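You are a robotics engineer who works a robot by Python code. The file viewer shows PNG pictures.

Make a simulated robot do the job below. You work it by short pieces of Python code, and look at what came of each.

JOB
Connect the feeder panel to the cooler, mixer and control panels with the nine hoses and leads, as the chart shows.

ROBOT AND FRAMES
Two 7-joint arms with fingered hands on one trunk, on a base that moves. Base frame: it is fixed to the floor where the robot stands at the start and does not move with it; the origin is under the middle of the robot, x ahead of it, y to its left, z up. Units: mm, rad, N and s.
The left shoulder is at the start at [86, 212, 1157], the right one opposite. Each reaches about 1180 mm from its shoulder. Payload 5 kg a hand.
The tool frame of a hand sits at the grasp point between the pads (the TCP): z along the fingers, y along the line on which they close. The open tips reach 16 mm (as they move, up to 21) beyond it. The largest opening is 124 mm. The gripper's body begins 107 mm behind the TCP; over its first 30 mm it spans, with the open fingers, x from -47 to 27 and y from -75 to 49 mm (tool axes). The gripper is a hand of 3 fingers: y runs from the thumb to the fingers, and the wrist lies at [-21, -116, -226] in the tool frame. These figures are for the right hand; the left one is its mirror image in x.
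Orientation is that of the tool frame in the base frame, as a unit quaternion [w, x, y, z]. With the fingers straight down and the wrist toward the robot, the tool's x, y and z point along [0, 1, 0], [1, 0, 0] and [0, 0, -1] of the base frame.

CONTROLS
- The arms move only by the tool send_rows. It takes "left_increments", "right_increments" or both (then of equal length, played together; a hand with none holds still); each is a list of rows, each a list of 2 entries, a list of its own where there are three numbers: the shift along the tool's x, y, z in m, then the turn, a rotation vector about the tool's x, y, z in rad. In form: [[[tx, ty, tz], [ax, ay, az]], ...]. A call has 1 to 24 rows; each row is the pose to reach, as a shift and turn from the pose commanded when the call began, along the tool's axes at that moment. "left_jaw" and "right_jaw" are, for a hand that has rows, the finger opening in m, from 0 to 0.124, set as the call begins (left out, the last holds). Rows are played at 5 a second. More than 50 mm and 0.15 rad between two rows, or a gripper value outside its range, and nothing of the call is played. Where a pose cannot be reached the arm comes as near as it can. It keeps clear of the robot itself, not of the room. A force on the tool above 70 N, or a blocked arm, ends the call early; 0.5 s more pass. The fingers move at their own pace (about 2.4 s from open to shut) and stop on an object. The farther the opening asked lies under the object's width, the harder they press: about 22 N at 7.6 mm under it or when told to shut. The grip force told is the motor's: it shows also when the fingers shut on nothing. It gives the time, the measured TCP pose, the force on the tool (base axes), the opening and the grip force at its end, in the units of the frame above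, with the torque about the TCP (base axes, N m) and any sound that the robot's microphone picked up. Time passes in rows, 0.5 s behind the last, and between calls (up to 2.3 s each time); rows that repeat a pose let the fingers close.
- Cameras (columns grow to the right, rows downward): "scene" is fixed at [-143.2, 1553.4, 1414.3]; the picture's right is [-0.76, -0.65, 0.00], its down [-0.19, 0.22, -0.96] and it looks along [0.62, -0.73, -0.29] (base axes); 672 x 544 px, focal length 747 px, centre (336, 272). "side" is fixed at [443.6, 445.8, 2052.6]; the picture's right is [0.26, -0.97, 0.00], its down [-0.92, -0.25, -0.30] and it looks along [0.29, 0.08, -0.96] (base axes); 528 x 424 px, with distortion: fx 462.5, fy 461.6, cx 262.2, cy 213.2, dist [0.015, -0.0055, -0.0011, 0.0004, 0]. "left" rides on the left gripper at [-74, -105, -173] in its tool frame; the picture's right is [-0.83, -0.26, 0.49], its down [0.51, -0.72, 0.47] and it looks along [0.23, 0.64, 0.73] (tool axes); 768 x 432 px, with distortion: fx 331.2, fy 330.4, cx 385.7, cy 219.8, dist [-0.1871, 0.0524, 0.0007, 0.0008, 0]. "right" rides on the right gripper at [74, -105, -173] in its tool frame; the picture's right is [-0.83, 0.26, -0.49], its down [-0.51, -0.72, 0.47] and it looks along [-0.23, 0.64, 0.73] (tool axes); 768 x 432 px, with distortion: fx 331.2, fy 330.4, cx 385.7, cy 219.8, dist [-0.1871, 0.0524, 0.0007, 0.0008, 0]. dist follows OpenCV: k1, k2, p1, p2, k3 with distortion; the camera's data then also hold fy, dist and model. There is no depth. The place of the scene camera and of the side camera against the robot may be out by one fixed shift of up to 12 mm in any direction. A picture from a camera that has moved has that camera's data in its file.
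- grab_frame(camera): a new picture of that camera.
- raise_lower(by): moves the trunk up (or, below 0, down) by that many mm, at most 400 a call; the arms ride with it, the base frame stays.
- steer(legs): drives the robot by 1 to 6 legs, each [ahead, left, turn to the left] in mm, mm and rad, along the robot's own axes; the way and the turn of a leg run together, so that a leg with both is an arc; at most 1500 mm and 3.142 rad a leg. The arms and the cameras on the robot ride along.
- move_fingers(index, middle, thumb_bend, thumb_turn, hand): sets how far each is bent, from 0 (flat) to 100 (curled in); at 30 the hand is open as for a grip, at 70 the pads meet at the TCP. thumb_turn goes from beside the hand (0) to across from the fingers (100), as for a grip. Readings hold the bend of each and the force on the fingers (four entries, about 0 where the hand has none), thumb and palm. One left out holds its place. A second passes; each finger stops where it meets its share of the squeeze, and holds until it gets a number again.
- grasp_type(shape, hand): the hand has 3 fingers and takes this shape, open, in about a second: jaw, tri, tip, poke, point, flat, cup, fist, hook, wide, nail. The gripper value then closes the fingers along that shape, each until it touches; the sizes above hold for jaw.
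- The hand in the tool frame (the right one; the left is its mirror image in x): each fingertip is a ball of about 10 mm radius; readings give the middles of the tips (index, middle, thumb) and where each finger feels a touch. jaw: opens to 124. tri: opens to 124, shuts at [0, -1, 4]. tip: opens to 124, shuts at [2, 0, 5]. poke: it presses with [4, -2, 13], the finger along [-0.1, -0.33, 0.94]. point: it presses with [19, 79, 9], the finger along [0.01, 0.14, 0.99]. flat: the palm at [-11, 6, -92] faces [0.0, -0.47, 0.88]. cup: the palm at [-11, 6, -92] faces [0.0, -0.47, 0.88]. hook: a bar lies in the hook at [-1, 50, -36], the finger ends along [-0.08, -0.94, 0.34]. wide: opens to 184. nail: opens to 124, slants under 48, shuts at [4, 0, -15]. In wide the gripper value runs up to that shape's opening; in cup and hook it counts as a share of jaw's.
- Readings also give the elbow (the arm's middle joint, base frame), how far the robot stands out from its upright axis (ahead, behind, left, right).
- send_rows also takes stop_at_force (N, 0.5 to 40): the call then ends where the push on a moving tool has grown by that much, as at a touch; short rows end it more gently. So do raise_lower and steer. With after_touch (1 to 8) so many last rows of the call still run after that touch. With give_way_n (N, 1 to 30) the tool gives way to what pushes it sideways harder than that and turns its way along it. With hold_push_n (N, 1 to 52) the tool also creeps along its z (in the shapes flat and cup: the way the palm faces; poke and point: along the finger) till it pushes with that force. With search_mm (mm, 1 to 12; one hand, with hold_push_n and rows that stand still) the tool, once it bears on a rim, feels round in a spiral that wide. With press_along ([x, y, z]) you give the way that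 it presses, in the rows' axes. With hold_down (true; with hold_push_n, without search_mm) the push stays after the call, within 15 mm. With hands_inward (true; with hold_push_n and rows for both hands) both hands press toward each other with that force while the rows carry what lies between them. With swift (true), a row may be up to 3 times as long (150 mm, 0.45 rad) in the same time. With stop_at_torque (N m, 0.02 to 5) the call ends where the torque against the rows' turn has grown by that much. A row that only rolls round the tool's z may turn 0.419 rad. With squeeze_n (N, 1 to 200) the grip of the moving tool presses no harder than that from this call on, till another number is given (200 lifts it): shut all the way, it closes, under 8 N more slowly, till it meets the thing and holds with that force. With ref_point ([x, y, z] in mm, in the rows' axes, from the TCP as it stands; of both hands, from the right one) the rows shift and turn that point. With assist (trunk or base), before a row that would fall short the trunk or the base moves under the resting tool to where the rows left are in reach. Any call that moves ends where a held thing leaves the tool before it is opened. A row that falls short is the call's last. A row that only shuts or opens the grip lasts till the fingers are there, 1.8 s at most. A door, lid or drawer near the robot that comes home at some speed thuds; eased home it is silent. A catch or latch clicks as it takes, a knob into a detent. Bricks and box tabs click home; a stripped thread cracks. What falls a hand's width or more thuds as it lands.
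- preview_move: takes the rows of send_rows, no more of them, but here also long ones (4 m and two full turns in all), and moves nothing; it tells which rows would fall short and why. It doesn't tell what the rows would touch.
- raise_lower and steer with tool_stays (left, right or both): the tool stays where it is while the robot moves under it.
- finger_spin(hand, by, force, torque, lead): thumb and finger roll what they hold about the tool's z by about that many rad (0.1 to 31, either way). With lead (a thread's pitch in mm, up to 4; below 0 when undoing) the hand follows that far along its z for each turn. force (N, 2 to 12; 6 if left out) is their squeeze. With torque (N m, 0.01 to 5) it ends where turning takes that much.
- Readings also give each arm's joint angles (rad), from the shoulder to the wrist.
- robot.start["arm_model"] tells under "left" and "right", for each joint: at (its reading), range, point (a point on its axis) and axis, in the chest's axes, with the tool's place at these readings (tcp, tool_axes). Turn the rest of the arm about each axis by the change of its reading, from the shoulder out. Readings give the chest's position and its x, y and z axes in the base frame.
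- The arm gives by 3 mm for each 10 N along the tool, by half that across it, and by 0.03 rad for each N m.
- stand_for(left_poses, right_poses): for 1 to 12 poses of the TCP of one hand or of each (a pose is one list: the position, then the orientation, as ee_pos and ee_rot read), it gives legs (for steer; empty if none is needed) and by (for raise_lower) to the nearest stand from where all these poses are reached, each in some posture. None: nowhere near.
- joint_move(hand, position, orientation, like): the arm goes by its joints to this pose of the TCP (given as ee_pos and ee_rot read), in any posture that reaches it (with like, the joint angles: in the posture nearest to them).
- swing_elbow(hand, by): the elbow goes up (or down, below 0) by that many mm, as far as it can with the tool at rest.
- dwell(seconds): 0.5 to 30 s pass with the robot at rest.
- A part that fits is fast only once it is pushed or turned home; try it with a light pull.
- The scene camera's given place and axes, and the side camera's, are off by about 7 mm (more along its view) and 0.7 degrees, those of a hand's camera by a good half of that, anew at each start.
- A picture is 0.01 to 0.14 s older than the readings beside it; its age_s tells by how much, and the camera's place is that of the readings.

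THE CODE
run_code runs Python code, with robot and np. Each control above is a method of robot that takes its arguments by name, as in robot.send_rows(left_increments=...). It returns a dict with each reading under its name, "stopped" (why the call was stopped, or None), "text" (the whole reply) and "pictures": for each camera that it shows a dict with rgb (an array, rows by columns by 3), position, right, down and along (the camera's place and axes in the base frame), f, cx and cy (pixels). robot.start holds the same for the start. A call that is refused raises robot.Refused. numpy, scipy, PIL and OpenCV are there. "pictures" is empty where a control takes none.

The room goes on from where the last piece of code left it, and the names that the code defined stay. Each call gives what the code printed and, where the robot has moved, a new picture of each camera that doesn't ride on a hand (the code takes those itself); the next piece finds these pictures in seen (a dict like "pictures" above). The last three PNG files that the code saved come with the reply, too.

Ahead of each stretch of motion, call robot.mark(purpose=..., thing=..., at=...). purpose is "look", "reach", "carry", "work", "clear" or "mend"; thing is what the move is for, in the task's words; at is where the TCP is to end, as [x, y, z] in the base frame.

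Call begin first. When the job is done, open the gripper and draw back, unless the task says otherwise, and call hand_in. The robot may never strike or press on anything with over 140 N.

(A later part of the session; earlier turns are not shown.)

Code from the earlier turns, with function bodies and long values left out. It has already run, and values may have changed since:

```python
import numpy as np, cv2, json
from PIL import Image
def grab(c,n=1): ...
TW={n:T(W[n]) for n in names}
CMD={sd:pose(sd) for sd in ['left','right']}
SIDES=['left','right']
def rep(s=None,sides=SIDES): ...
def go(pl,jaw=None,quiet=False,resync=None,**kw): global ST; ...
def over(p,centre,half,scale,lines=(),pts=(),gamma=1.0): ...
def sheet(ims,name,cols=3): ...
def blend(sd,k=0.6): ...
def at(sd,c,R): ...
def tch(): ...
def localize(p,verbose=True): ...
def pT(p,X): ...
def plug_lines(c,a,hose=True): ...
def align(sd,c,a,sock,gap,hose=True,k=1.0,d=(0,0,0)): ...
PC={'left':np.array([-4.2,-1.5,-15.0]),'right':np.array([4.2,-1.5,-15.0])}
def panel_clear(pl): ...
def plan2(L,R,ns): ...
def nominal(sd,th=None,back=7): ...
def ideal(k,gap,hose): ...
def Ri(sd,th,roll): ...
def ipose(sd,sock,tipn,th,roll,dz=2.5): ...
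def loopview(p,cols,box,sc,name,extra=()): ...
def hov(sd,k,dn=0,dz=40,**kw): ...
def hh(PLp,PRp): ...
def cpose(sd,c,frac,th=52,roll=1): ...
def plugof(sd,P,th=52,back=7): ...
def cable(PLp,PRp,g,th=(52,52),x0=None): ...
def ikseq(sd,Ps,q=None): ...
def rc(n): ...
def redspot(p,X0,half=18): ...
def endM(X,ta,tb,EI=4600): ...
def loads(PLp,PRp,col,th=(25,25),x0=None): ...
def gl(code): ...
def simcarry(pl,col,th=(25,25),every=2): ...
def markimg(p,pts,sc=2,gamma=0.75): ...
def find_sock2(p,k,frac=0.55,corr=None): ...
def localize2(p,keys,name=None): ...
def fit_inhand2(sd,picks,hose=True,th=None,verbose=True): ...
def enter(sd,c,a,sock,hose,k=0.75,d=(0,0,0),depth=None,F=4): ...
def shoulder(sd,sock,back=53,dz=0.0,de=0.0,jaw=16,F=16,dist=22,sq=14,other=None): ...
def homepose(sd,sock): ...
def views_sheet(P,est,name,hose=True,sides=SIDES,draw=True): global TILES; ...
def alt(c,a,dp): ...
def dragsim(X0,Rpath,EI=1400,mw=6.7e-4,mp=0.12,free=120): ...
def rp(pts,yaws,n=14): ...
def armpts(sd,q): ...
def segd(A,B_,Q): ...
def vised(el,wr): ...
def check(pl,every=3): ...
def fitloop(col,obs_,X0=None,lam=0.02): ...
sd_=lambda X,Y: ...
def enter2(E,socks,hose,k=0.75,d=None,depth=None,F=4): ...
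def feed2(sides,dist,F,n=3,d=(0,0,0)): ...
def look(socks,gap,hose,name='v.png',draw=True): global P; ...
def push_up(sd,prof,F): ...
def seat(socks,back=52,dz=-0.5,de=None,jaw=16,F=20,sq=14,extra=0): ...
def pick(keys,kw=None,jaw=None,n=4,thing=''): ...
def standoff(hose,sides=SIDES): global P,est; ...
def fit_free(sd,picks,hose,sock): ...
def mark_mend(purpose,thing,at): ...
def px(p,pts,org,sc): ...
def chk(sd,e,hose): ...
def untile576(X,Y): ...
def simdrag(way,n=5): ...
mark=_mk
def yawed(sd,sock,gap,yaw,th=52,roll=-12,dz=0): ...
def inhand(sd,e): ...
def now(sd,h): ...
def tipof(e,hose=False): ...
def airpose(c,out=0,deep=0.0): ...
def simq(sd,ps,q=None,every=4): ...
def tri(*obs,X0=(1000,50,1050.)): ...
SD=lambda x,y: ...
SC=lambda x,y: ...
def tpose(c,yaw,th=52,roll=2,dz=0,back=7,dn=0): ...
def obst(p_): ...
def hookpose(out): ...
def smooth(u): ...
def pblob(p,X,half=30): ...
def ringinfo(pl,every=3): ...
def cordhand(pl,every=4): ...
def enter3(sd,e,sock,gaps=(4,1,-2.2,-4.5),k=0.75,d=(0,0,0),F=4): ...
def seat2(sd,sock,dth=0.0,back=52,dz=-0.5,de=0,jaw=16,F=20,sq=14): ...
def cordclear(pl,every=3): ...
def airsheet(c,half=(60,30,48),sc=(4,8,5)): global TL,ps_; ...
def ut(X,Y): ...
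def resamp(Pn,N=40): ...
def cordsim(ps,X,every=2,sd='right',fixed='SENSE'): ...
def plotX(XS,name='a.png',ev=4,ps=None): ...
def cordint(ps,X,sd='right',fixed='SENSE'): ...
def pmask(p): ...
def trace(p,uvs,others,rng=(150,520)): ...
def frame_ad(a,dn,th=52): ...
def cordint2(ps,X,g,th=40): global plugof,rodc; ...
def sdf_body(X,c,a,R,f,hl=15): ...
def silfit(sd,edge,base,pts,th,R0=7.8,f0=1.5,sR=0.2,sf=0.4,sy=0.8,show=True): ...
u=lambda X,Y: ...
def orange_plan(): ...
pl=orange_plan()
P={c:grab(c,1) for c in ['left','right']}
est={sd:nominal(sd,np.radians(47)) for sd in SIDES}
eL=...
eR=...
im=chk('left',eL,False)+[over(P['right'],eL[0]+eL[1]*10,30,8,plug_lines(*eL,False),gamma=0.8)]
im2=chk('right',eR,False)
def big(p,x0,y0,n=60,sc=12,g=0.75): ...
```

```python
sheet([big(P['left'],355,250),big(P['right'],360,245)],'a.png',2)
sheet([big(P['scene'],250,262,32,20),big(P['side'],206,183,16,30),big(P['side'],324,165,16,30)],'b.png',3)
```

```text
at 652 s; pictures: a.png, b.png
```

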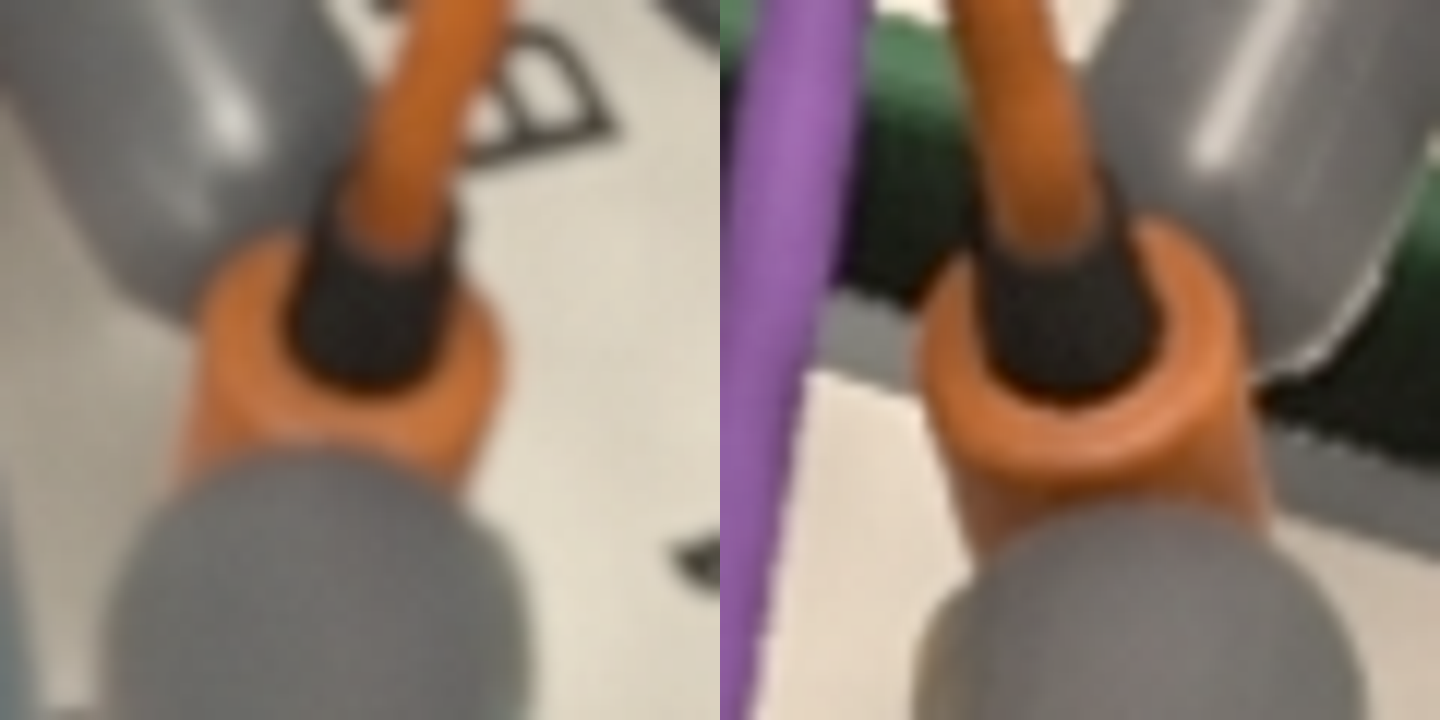

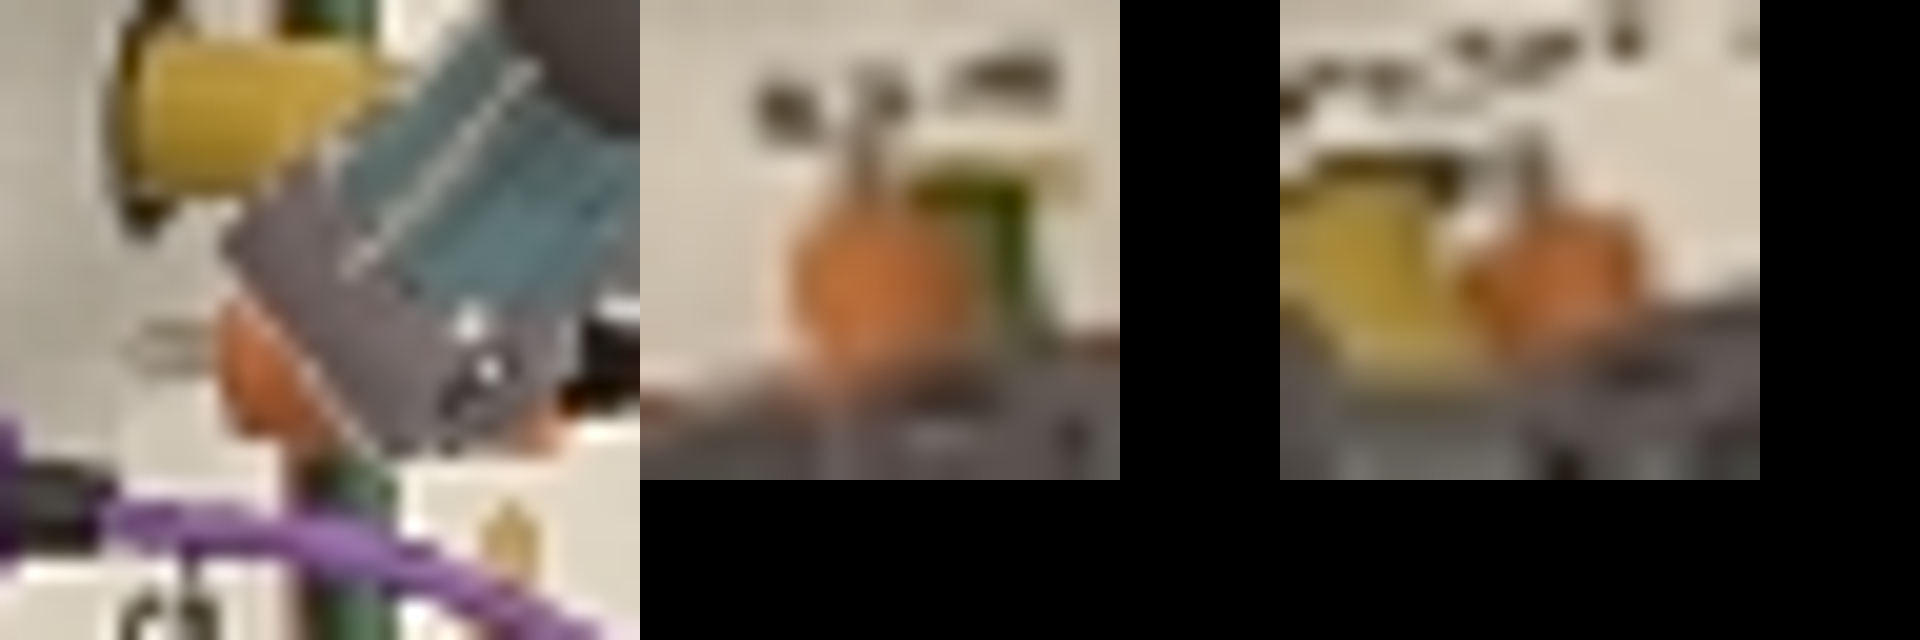

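```python
uL=lambda X,Y:(X/12+355-0.5,Y/12+250-0.5); uR=lambda X,Y:((X-720)/12+360-0.5,Y/12+245-0.5)
eL=silfit('left',[uL(*q) for q in [(172,490),(185,410),(198,320),(225,265),(280,228),(478,295),(503,350),(492,420),(463,490)]],[uL(*q) for q in [(283,325),(310,375),(365,396),(420,372),(445,320)]],
   [('tip',P['scene'],np.array([255.9,279]),0.45),('front',P['scene'],np.array([261.75,279.35]),0.45),('rear',P['scene'],np.array([277,280.]),0.6),('sr',P['left'],np.array(uL(388,215)),0.9),('tip',P['side'],np.array([212.8,187]),np.array([0.3,0.9])),('front',P['side'],np.array([213.3,190.5]),np.array([0.3,0.6]))],47,f0=1.1,sR=0.1,sf=0.2,sy=1.2)
eR=silfit('right',[uR(*q) for q in [(975,565),(948,480),(920,380),(922,320),(960,258),(1150,215),(1200,240),(1238,300),(1256,420),(1272,530)]],[uR(*q) for q in [(985,350),(1020,392),(1075,405),(1135,380),(1165,320)]],
   [('sr',P['right'],np.array(uR(1043,205)),0.9),('tip',P['side'],np.array([331.8,169]),np.array([0.3,0.7])),('front',P['side'],np.array([332.3,173.1]),np.array([0.3,0.5]))],47,f0=1.1,sR=0.1,sf=0.2,sy=1.2)
print(tipof(eL)-TW['A4'],tipof(eR)-TW['START'])
im=chk('left',eL,False)
im2=chk('right',eR,False); im2[1]=over(P['left'],eR[0]+eR[1]*10,30,8,plug_lines(*eR,False),gamma=0.8)
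sheet(im+im2,'a.png',3)
```

```text
c [970.6 276.9 999.5] yaw,pitch [ 1.9 -3.2] ± [0.7 0.7] R,f,rb [7.72 1.23 4.12] tip [998.  277.8 998. ] 
  res [-0.8  0.   1.3  0.4 -0.2 -1.9 -0.1  0.7 -1.2 -1.3 -0.6  0.2 -0.5  2.  -1.2 -0.   0.3 -0.5  1.2 -1.  -0.1 -0.6 -0.3 -1.1  1.   0.3  0.3 -0.8 -0.8  0.6 -0.9]
c [ 963.   -16.1 1001.3] yaw,pitch [-0.5 -2. ] ± [1.  0.8] R,f,rb [7.81 1.07 4.43] tip [ 990.5  -16.4 1000.3] 
  res [-0.6  0.2  0.2 -0.  -0.2 -0.1  0.7  0.6 -0.  -0.7  0.2 -0.   0.3 -0.2 -0.4  0.4 -0.2 -0.9 -0.4  1.1  0.5  0.6 -0.5  0.1 -0.1 -0.6]
[-19.114   2.445  -3.799] [-25.197   1.37   -1.475]
at 652 s; pictures: a.png
```

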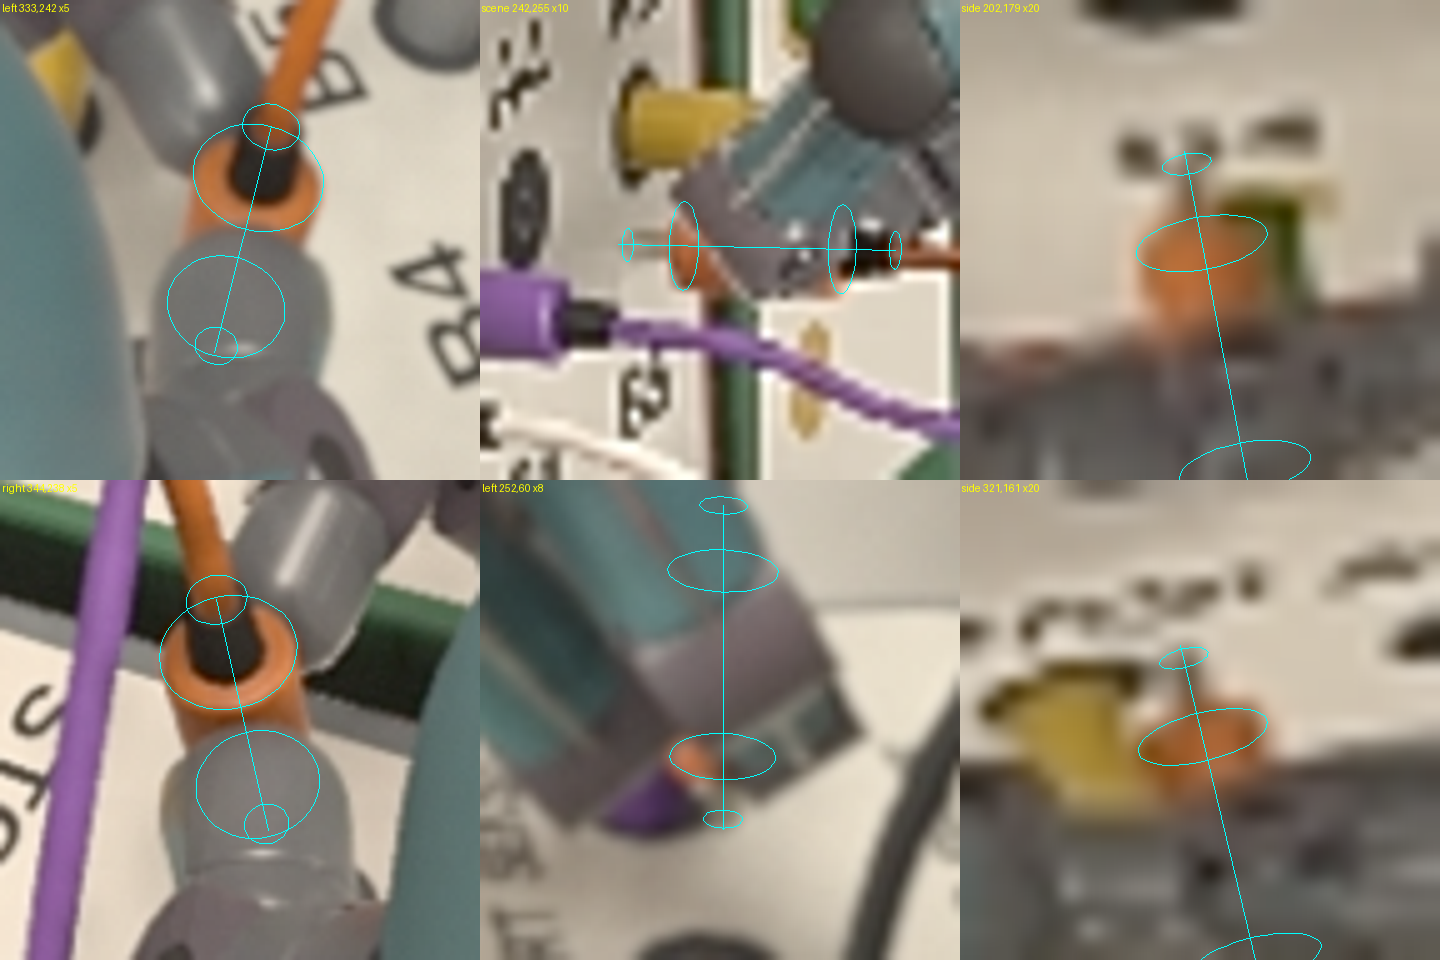

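```python
ps=[align('left',eL[0],eL[1],'A4',g_,False,0.5) for g_ in [10,4,-4.5,-9]]; panel_clear({'left':ps}); assert check({'left':ps})
mark('work','orange lead plug into FEEDER A4',ps[-1][0])
h=inhand('left',eL)
ok=enter3('left',eL,'A4',gaps=(11,5,1,-2.2,-4.5),k=0.5); print(ok, tipof(now('left',h))-TW['A4'])
look({'left':'A4'},-4.5,False); rep(sides=['right'])
```

```text
{'left': {'panel': 15.9, 'table': 143.1, 'post': 334, 'yellow': (1, 'iDIP', 35)}}
rows 4 hand-hand 150 vise 1000000000.0 {'left': ('elbow lowest', [567.0, 619.0, 1430.0], [1.87, 0.35, -2.35, 1.36, 0.73, -0.06, 0.04])} 
t 653.3 stopped: None
  > left joints allow a turn about the tool's z of: [0.175, -4.363]
  > stops so far: 2
left p [997.5 273.  999.7] err [-1.   0.1 -0.4] [ 0.001 -0.    -0.004] F [-2.9  0.9  0.3] M [-0.02 -0.02  0.01] gap 7.5 grip 9.1
    tips [[-6.7, 13.8, -14.5], [12.8, -3.2, -71.0], [-2.7, -16.6, -16.6]] ff [7.1, 0.0, 0.1, 0.0, 8.1, 0.0] elbow [ 570.  601. 1435.] q [ 1.87  0.36 -2.35  1.37  0.73 -0.07  0.04]
left planned 23.6 went 23.8 touch [[-5.4, 5.3, -13.1], None, [-3.3, -9.2, -10.7]]
False [ 4.677 -0.336 -0.148]
t 653.3 stopped: None
  > left joints allow a turn about the tool's z of: [0.175, -4.363]
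  > stops so far: 2
right p [972.8 -16.2 997.9] err [-1.   0.5  0.5] [-0.004 -0.004 -0.   ] F [-0.7  0.4 -0.4] M [0.01 0.03 0.  ] gap 8.3 grip 6.6
    tips [[5.2, 13.7, -13.9], [-12.6, -2.7, -70.2], [3.1, -16.2, -15.6]] ff [5.7, 0.0, 0.0, 0.0, 5.4, 0.1] elbow [ 502. -256. 1449.] q [ 1.95  0.7  -2.47  1.47  0.31  0.09  0.26]
at 653 s; pictures: scene, side, v.png
```

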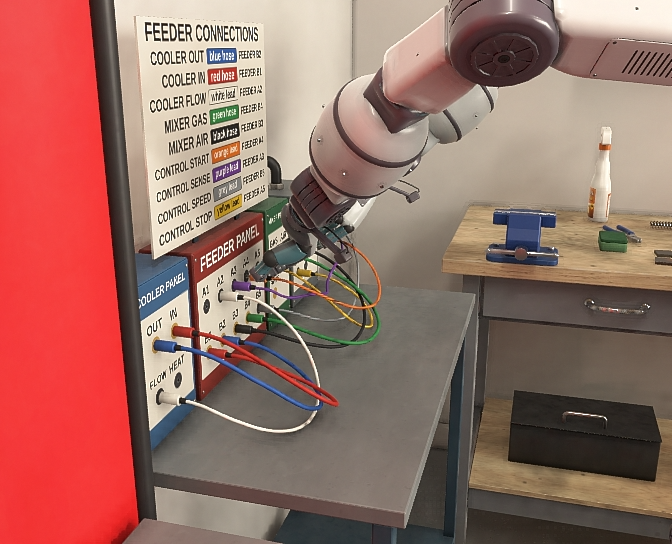

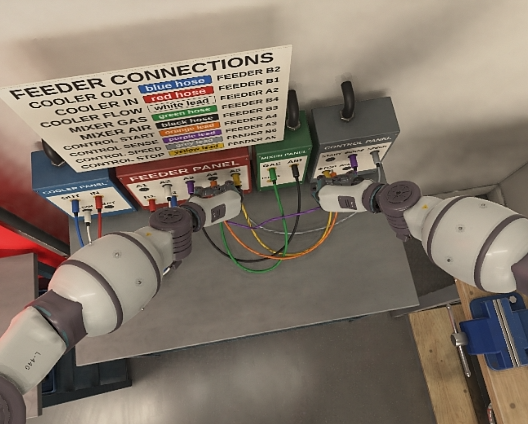

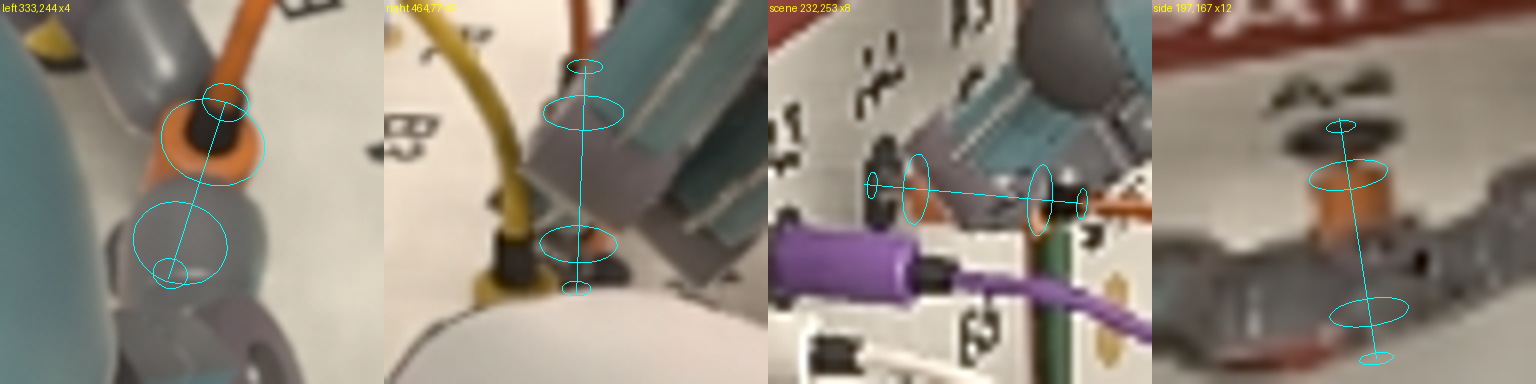

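```python
r=feed2(['left'],6,8,d=(0,0.2,0))
look({'left':'A4'},-9,False)
```

```text
t 654.4 stopped: None
  > left joints allow a turn about the tool's z of: [0.0, -4.363]
  > stops so far: 2
left p [1003.1  272.1 1000.6] err [-1.5 -0.9  0.5] [ 0.001 -0.    -0.004] F [-7.   1.7 -0.3] M [ 0.02 -0.04  0.06] gap 7.4 grip 14.0
    tips [[-6.7, 13.8, -14.5], [12.8, -3.2, -71.0], [-4.5, -17.7, -15.9]] ff [14.3, 0.1, 0.0, 0.1, 15.3, 0.0] elbow [ 572.  596. 1436.] q [ 1.87  0.34 -2.36  1.35  0.74 -0.05  0.05]
left moved [ 5.5 -0.9  0.9] touch [[-3.1, 4.8, -10.1], None, [-2.8, -8.7, -8.3]]
[]
at 654 s; pictures: scene, side, v.png
```

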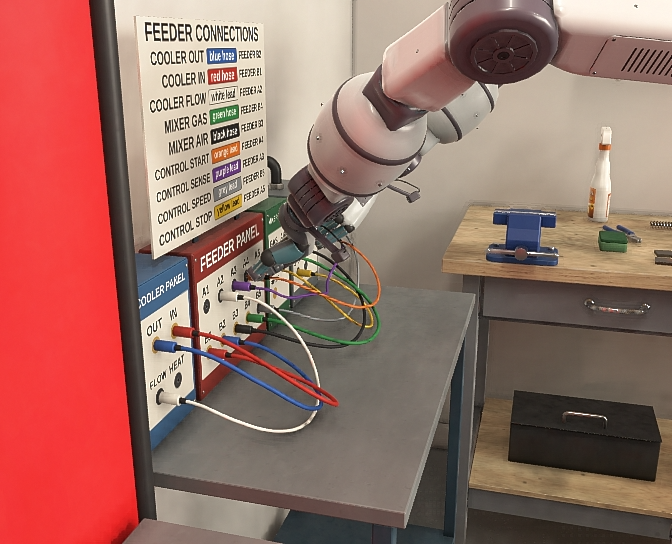

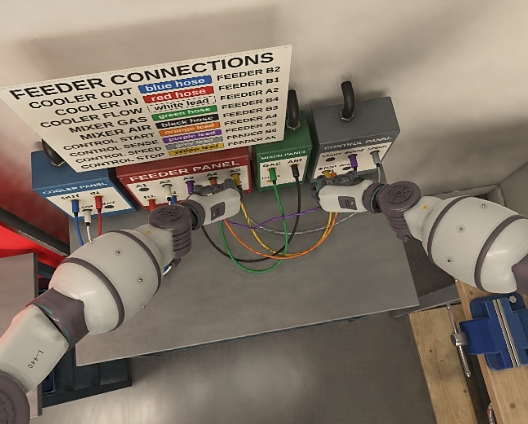

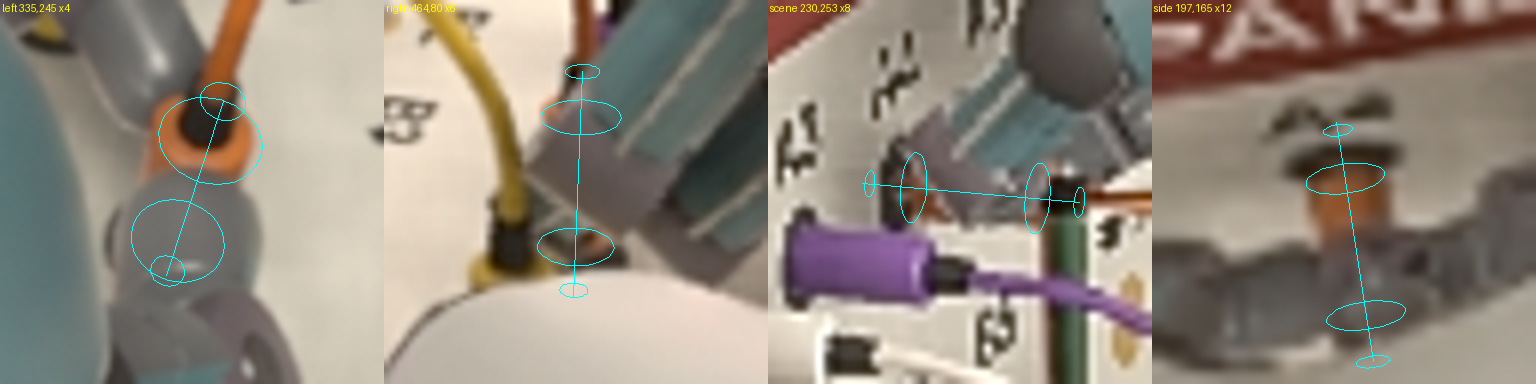

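```python
blend('left',0.5)
ok=seat2('left','A4',dth=0.0,de=0.8); print(ok); rep(sides=['right']); tch()
P={c:grab(c,1) for c in ['left','right']}; P.update({c:grab(c,2) for c in ['scene','side']})
for c_ in P: localize(P[c_],False)
views_sheet(P,{'left':ideal('A4',-12.5,False),'right':eR},'v.png',hose=False,sides=SIDES,draw=True)
```

```text
left pinch [ 989.   272.8 1007.5] shift [-23.9   0.8  -6.2]
rows 4 hand-hand 150 vise 1000000000.0 {'left': ('elbow lowest', [565.0, 622.0, 1423.0], [1.84, 0.4, -2.29, 1.43, 0.69, -0.13, 0.02])} 
{'left': {'panel': 16.5, 'table': 137.2, 'post': 334, 'yellow': (1, 'iDIP', 35)}}
[ 967.   274.5 1001.2] [ 0.75  0.09 -0.65]
t 660.0 stopped: stopped in row 7 (left hand): the force on the tool changed by as much as was asked; the commanded pose now lies on the row's line, as far along as the tool got
  > left joints allow a turn about the tool's z of: [0.175, -4.363]
  > heard: snap
  > stops so far: 2
  > stopped in row 7 (left hand): the force on the tool changed by as much as was asked; the commanded pose now lies on the row's line, as far along as the tool got
left p [989.8 272.9 999.2] err [-13.1  -0.3   1.1] [-0.001  0.    -0.003] F [-9.3  1.5 -1. ] M [ 0.02 -0.01  0.03] gap 0.2 grip 13.8
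    tips [[-7.5, 5.6, -14.5], [13.2, -2.5, -71.0], [-2.3, -11.0, -17.6]] ff [0.0, 0.0, 0.0, 0.0, 0.1, 0.1] elbow [ 570.  610. 1431.] q [ 1.86  0.38 -2.32  1.4   0.71 -0.09  0.04]
left ['heard: snap'] [ 8.7 -0.9  4.9]
True
t 660.0 stopped: stopped in row 7 (left hand): the force on the tool changed by as much as was asked; the commanded pose now lies on the row's line, as far along as the tool got
  > left joints allow a turn about the tool's z of: [0.175, -4.363]
  > heard: snap
  > stops so far: 2
  > stopped in row 7 (left hand): the force on the tool changed by as much as was asked; the commanded pose now lies on the row's line, as far along as the tool got
right p [972.5 -16.2 998.9] err [-1.3  0.6  1.5] [-0.004 -0.004 -0.001] F [-0.  -1.2  0.2] M [ 0.06 -0.01  0.  ] gap 8.4 grip 6.1
    tips [[5.2, 13.7, -13.9], [-12.6, -2.7, -70.2], [3.1, -17.6, -17.2]] ff [6.0, 0.1, 0.1, 0.0, 5.8, 0.0] elbow [ 502. -257. 1449.] q [ 1.95  0.7  -2.47  1.47  0.31  0.09  0.26]
touch None [[3.9, 5.2, -13.9], None, [4.6, -8.7, -14.7]]
at 660 s; pictures: scene, side, v.png
```

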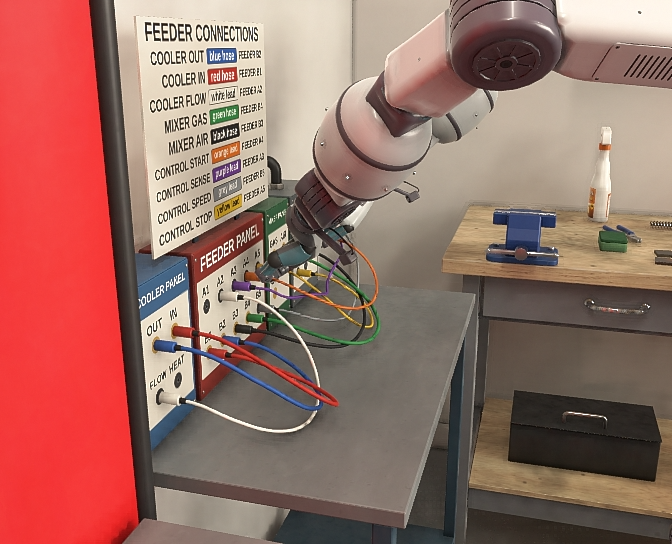

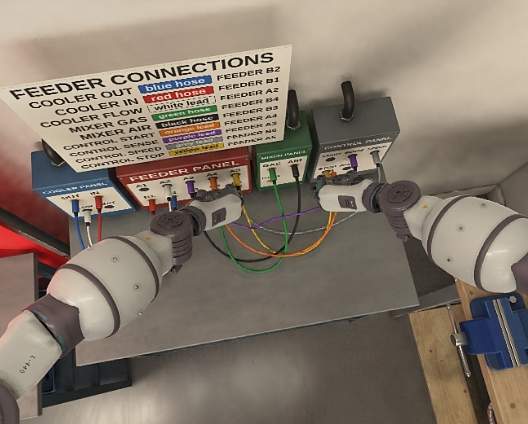

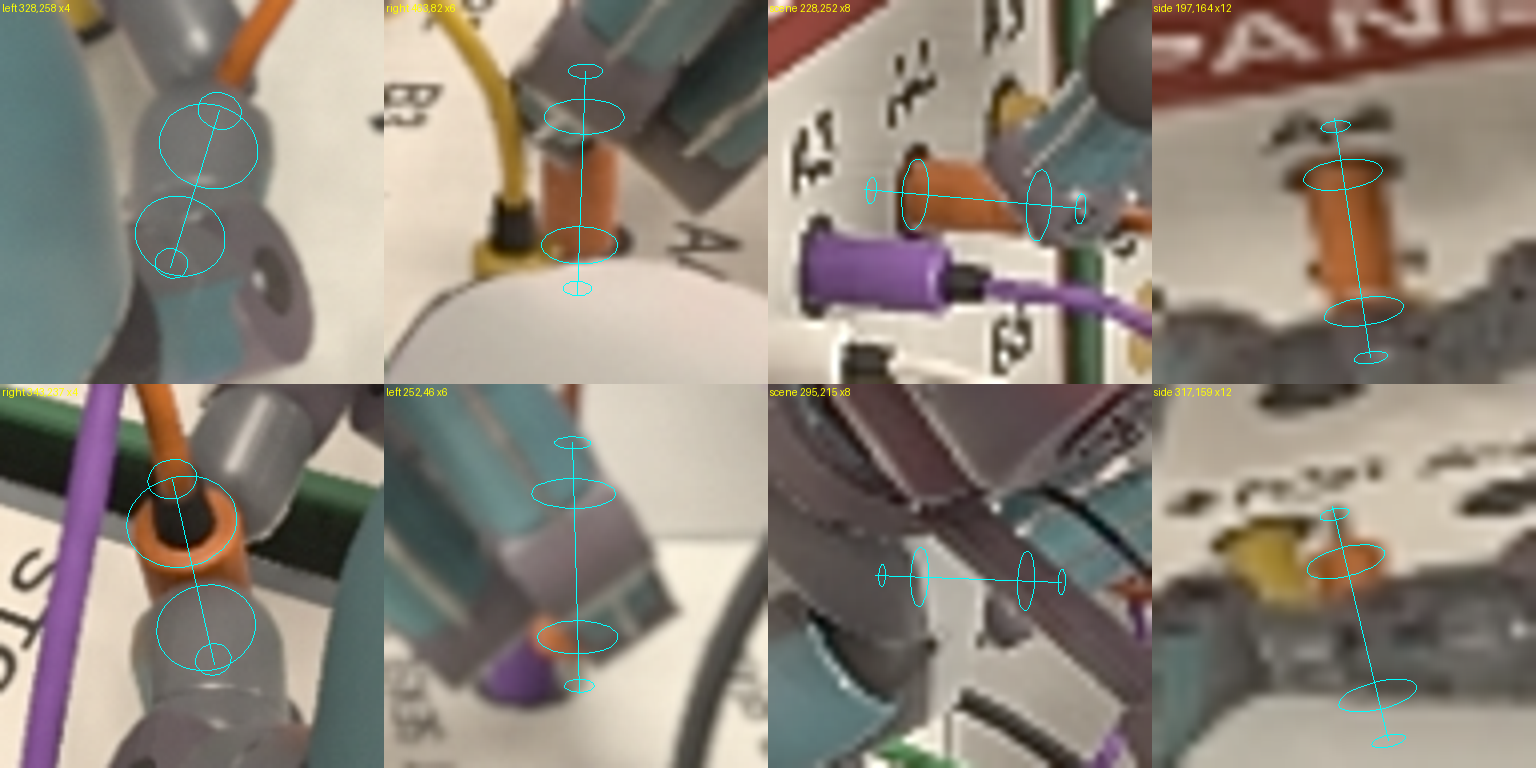

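```python
c0=CMD['left'][0]+CMD['left'][1]@PC['left']
Lw=[at('left',c0+[-14,0,1],CMD['left'][1]),at('left',c0+[-50,5,48],Ri('left',50,-4)),cpose('left',[700,400,1090],0.8,50,0)]
pl=plan2(Lw,None,[3,3,9]); assert check(pl); panel_clear(pl)
mark('clear','orange lead plug at FEEDER A4',Lw[-1][0])
r=go(pl,jaw=24); rep(sides=['right']); tch()
P={c:grab(c,1) for c in ['left','right']}; P.update({c:grab(c,2) for c in ['scene','side']})
for c_ in P: localize(P[c_])
sheet([big(P['right'],360,245),big(P['scene'],300,218,30,24)],'a.png',2)
sheet([big(P['side'],324,165,16,30),over(P['left'],eR[0],30,8,plug_lines(*eR,False),gamma=0.8)],'b.png',2)
```

```text
left max step 40.4 0.055
rows 15 hand-hand 150 vise 1000000000.0 {'left': ('elbow lowest', [369.0, 861.0, 1361.0], [1.66, 1.08, -1.9, 2.33, 0.26, -0.8, 0.28])} 
{'left': {'panel': 32.8, 'table': 141.7, 'post': 338, 'yellow': (-2, 'iDIP', 50)}}
t 663.5 stopped: None
  > left joints allow a turn about the tool's z of: [4.014, -3.84]
  > stops so far: 2
left p [ 718.3  401.4 1081.4] err [ 4.3 -1.6 -2.2] [-0.001  0.001 -0.006] F [-0.5  0.1 -0.7] M [-0.02 -0.02  0.03] gap 24.3 grip 0.1
    tips [[-3.3, 22.1, -14.1], [13.3, -5.3, -55.8], [-3.0, -22.6, -16.9]] ff [0.1, 0.1, 0.1, 0.1, 0.0, 0.0] elbow [ 371.  859. 1362.] q [ 1.67  1.07 -1.91  2.32  0.26 -0.78  0.28]
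t 663.5 stopped: None
  > left joints allow a turn about the tool's z of: [4.014, -3.84]
  > stops so far: 2
right p [974.4 -16.9 998.2] err [ 0.6 -0.1  0.8] [-0.005 -0.001  0.001] F [-0.8  0.2 -0.1] M [ 0.03 -0.01  0.01] gap 8.4 grip 6.6
    tips [[5.2, 13.7, -13.9], [-12.6, -2.7, -70.2], [3.1, -17.6, -17.2]] ff [5.9, 0.1, 0.0, 0.0, 5.6, 0.1] elbow [ 502. -257. 1449.] q [ 1.95  0.7  -2.47  1.46  0.31  0.09  0.26]
touch None [[5.5, 6.2, -14.1], None, [4.9, -7.6, -15.2]]
left ['HEAT', 'SPARE'] shift [-0.1 -0.1 -0.3] [ 0.001  0.002 -0.   ] res 0.02
right ['SPARE'] shift [-0.  -0.2 -0.1] [-0.    -0.001  0.   ] res 0.01
scene ['HEAT', 'A1', 'START'] shift [-0.  0. -0.] [-0.  0.  0.] res 0.12
side ['HEAT', 'A1', 'START'] shift [-0.  0.  0.] [-0. -0.  0.] res 0.09
at 664 s; pictures: scene, side, a.png, b.png
```

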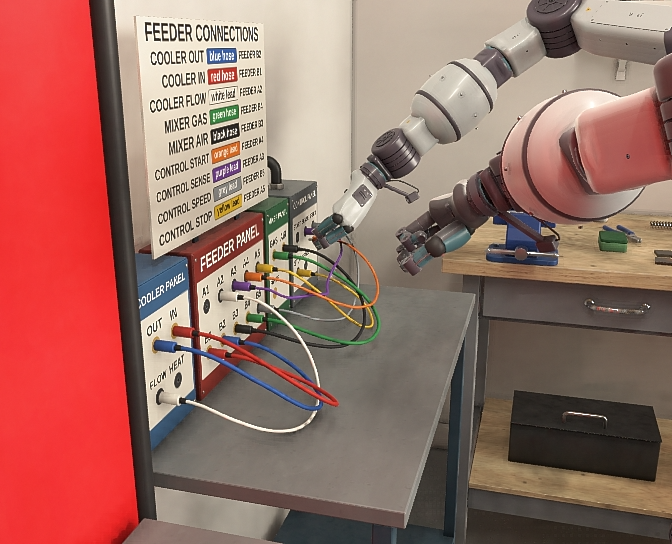

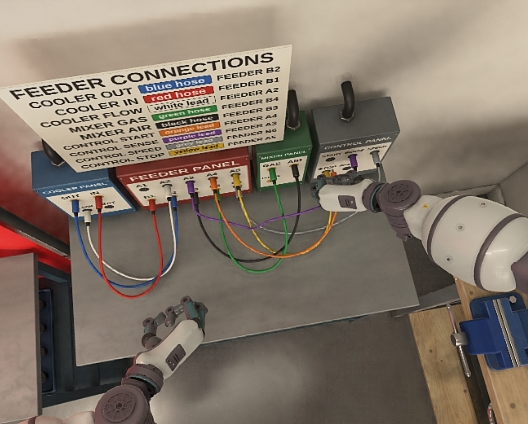

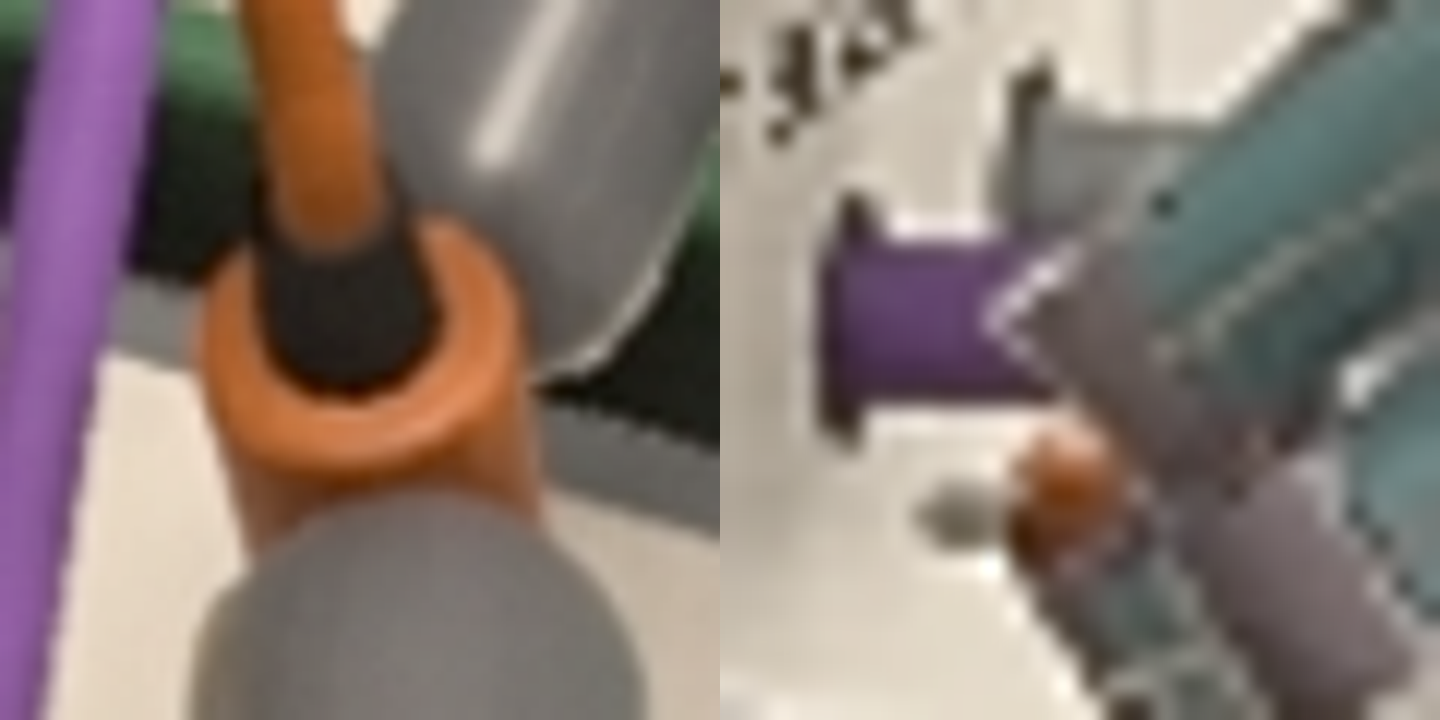

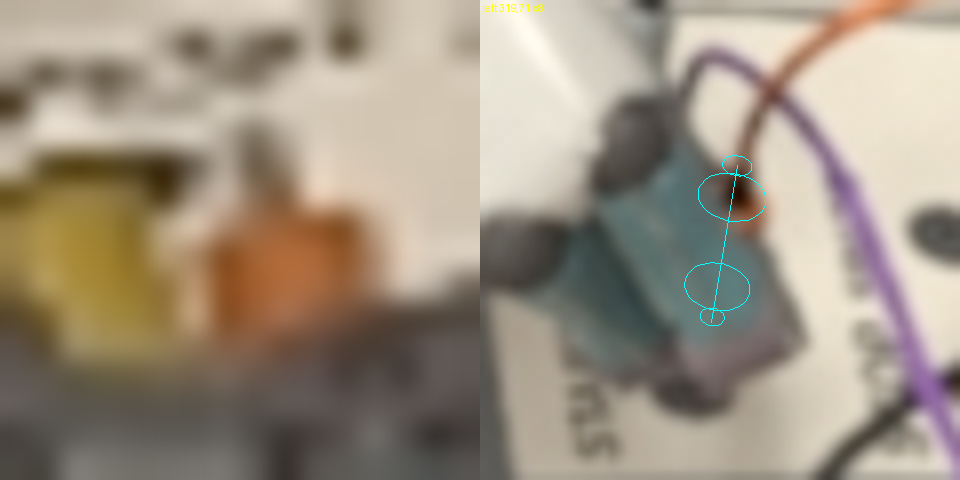

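```python
uR=lambda X,Y:(X/12+360-0.5,Y/12+245-0.5)
eR=silfit('right',[uR(*q) for q in [(252,560),(226,470),(199,370),(205,305),(245,248),(435,213),(485,238),(520,300),(533,420),(546,520)]],[uR(*q) for q in [(268,345),(300,383),(352,399),(410,378),(443,320)]],
   [('sr',P['right'],np.array(uR(328,200)),0.9),('tip',P['side'],np.array([332.1,168.7]),np.array([0.3,0.7])),('front',P['side'],np.array([332.9,172.7]),np.array([0.3,0.5])),('tip',P['scene'],np.array([307.75,239]),0.4),('front',P['scene'],np.array([312.6,238.8]),0.5)],47,f0=1.1,sR=0.1,sf=0.2,sy=1.2)
print(tipof(eR)-TW['START'])
sheet(chk('right',eR,False),'a.png',3)
ps=[align('right',eR[0],eR[1],'START',g_,False,0.6) for g_ in [10,4,-4.5,-9]]; panel_clear({'right':ps}); check({'right':ps})
```

```text
c [ 964.3  -17.2 1000.3] yaw,pitch [-1.2 -2.8] ± [0.9 0.7] R,f,rb [7.78 1.05 4.32] tip [991.7 -17.8 998.9] 
  res [-0.9 -0.1  0.4  0.1 -0.2 -0.2  1.1  0.7 -0.5 -0.8  0.2 -0.1  0.5 -0.1 -0.6  0.3 -0.4 -0.6 -0.4  0.2  0.5 -0.3 -0.3  1.   0.4  0.3 -1.1 -0.2 -0.3 -0.7]
[-23.983  -0.021  -2.868]
{'right': {'panel': 13.1, 'table': 140.8, 'post': 693}}
rows 4 hand-hand 356 vise 298 {'right': ('elbow lowest', [515.0, -243.0, 1436.0], [1.9, 0.67, -2.44, 1.36, 0.31, 0.14, 0.25])}
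at 664 s; pictures: a.png
```

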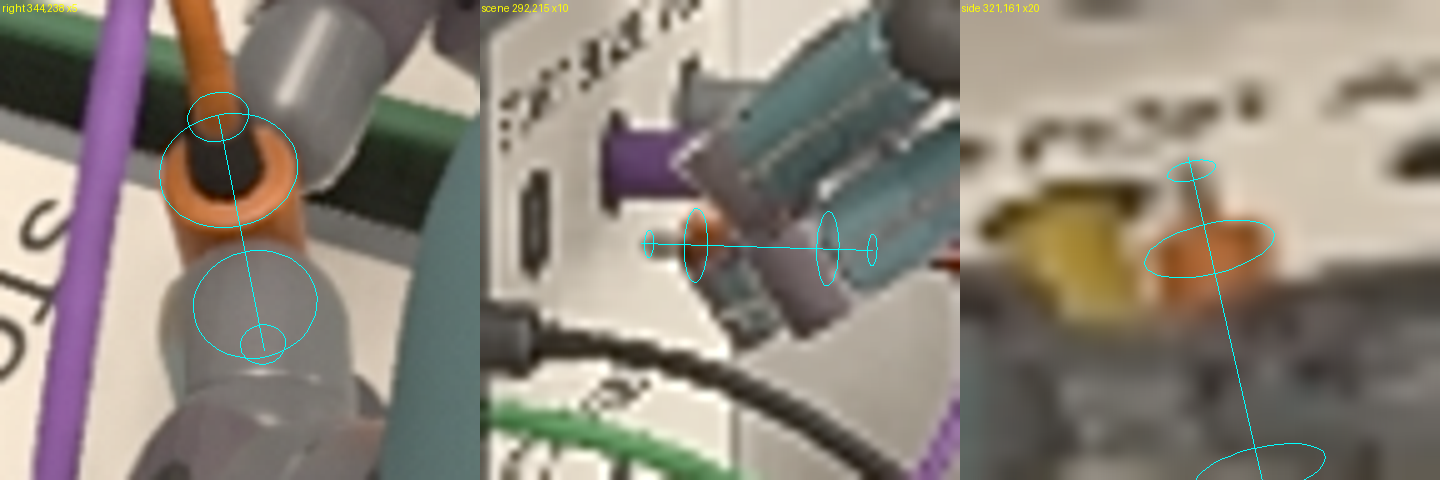

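```python
mark('work','orange lead plug into CONTROL START',ps[-1][0])
h=inhand('right',eR)
ok=enter3('right',eR,'START',gaps=(15,7,2,-1.5,-4.5),k=0.6); print(ok, tipof(now('right',h))-TW['START'])
look({'right':'START'},-4.5,False)
```

```text
t 665.4 stopped: None
  > right joints allow a turn about the tool's z of: [5.236, -0.175]
  > stops so far: 2
right p [1000.5  -16.2 1001.4] err [-1.8  0.8  1.6] [-0.004 -0.002 -0.002] F [-0.8  1.   1.2] M [-0.   -0.03  0.04] gap 8.3 grip 6.2
    tips [[5.2, 13.7, -13.9], [-12.6, -2.7, -70.2], [3.4, -15.9, -17.3]] ff [5.0, 0.0, 0.1, 0.0, 4.4, 0.0] elbow [ 511. -246. 1441.] q [ 1.91  0.67 -2.44  1.38  0.3   0.13  0.25]
right planned 28.5 went 26.2 touch [[7.6, 6.4, -5.2], None, [8.6, -8.5, -6.0]]
True [2.147 0.769 0.848]
at 666 s; pictures: scene, side, v.png
```

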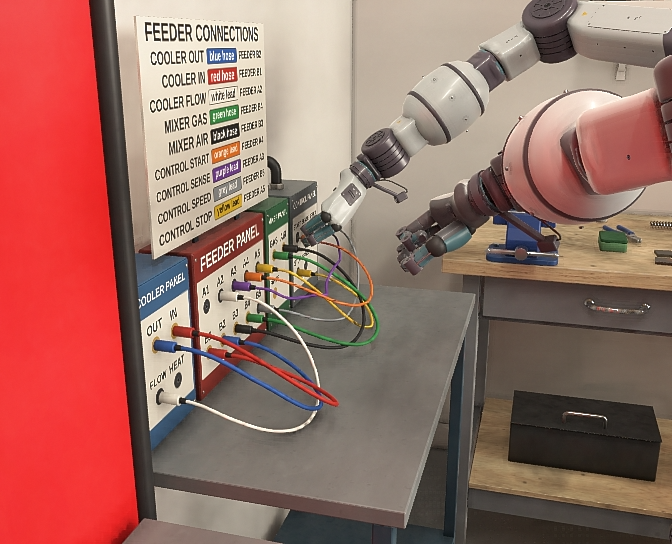

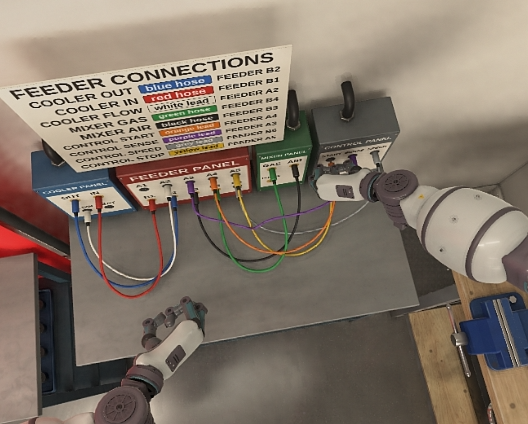

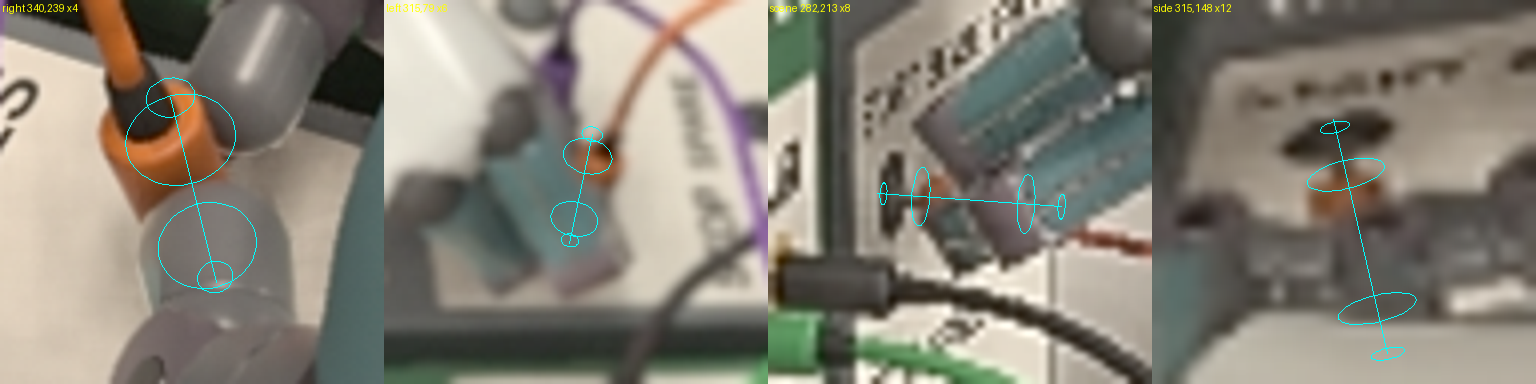

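```python
sheet([big(P['right'],352,245),big(P['scene'],292,222,36,20)],'a.png',2)
sheet([big(P['side'],322,154,20,30),big(P['left'],335,85,30,20)],'b.png',2)
print([(k,pT(P[k],TW['START']).round(1)) for k in ['scene','side','right']])
```

```text
[('scene', array([297.1, 236.8])), ('side', array([330. , 159.1])), ('right', array([392.8, 305.8]))]
at 666 s; pictures: a.png, b.png
```

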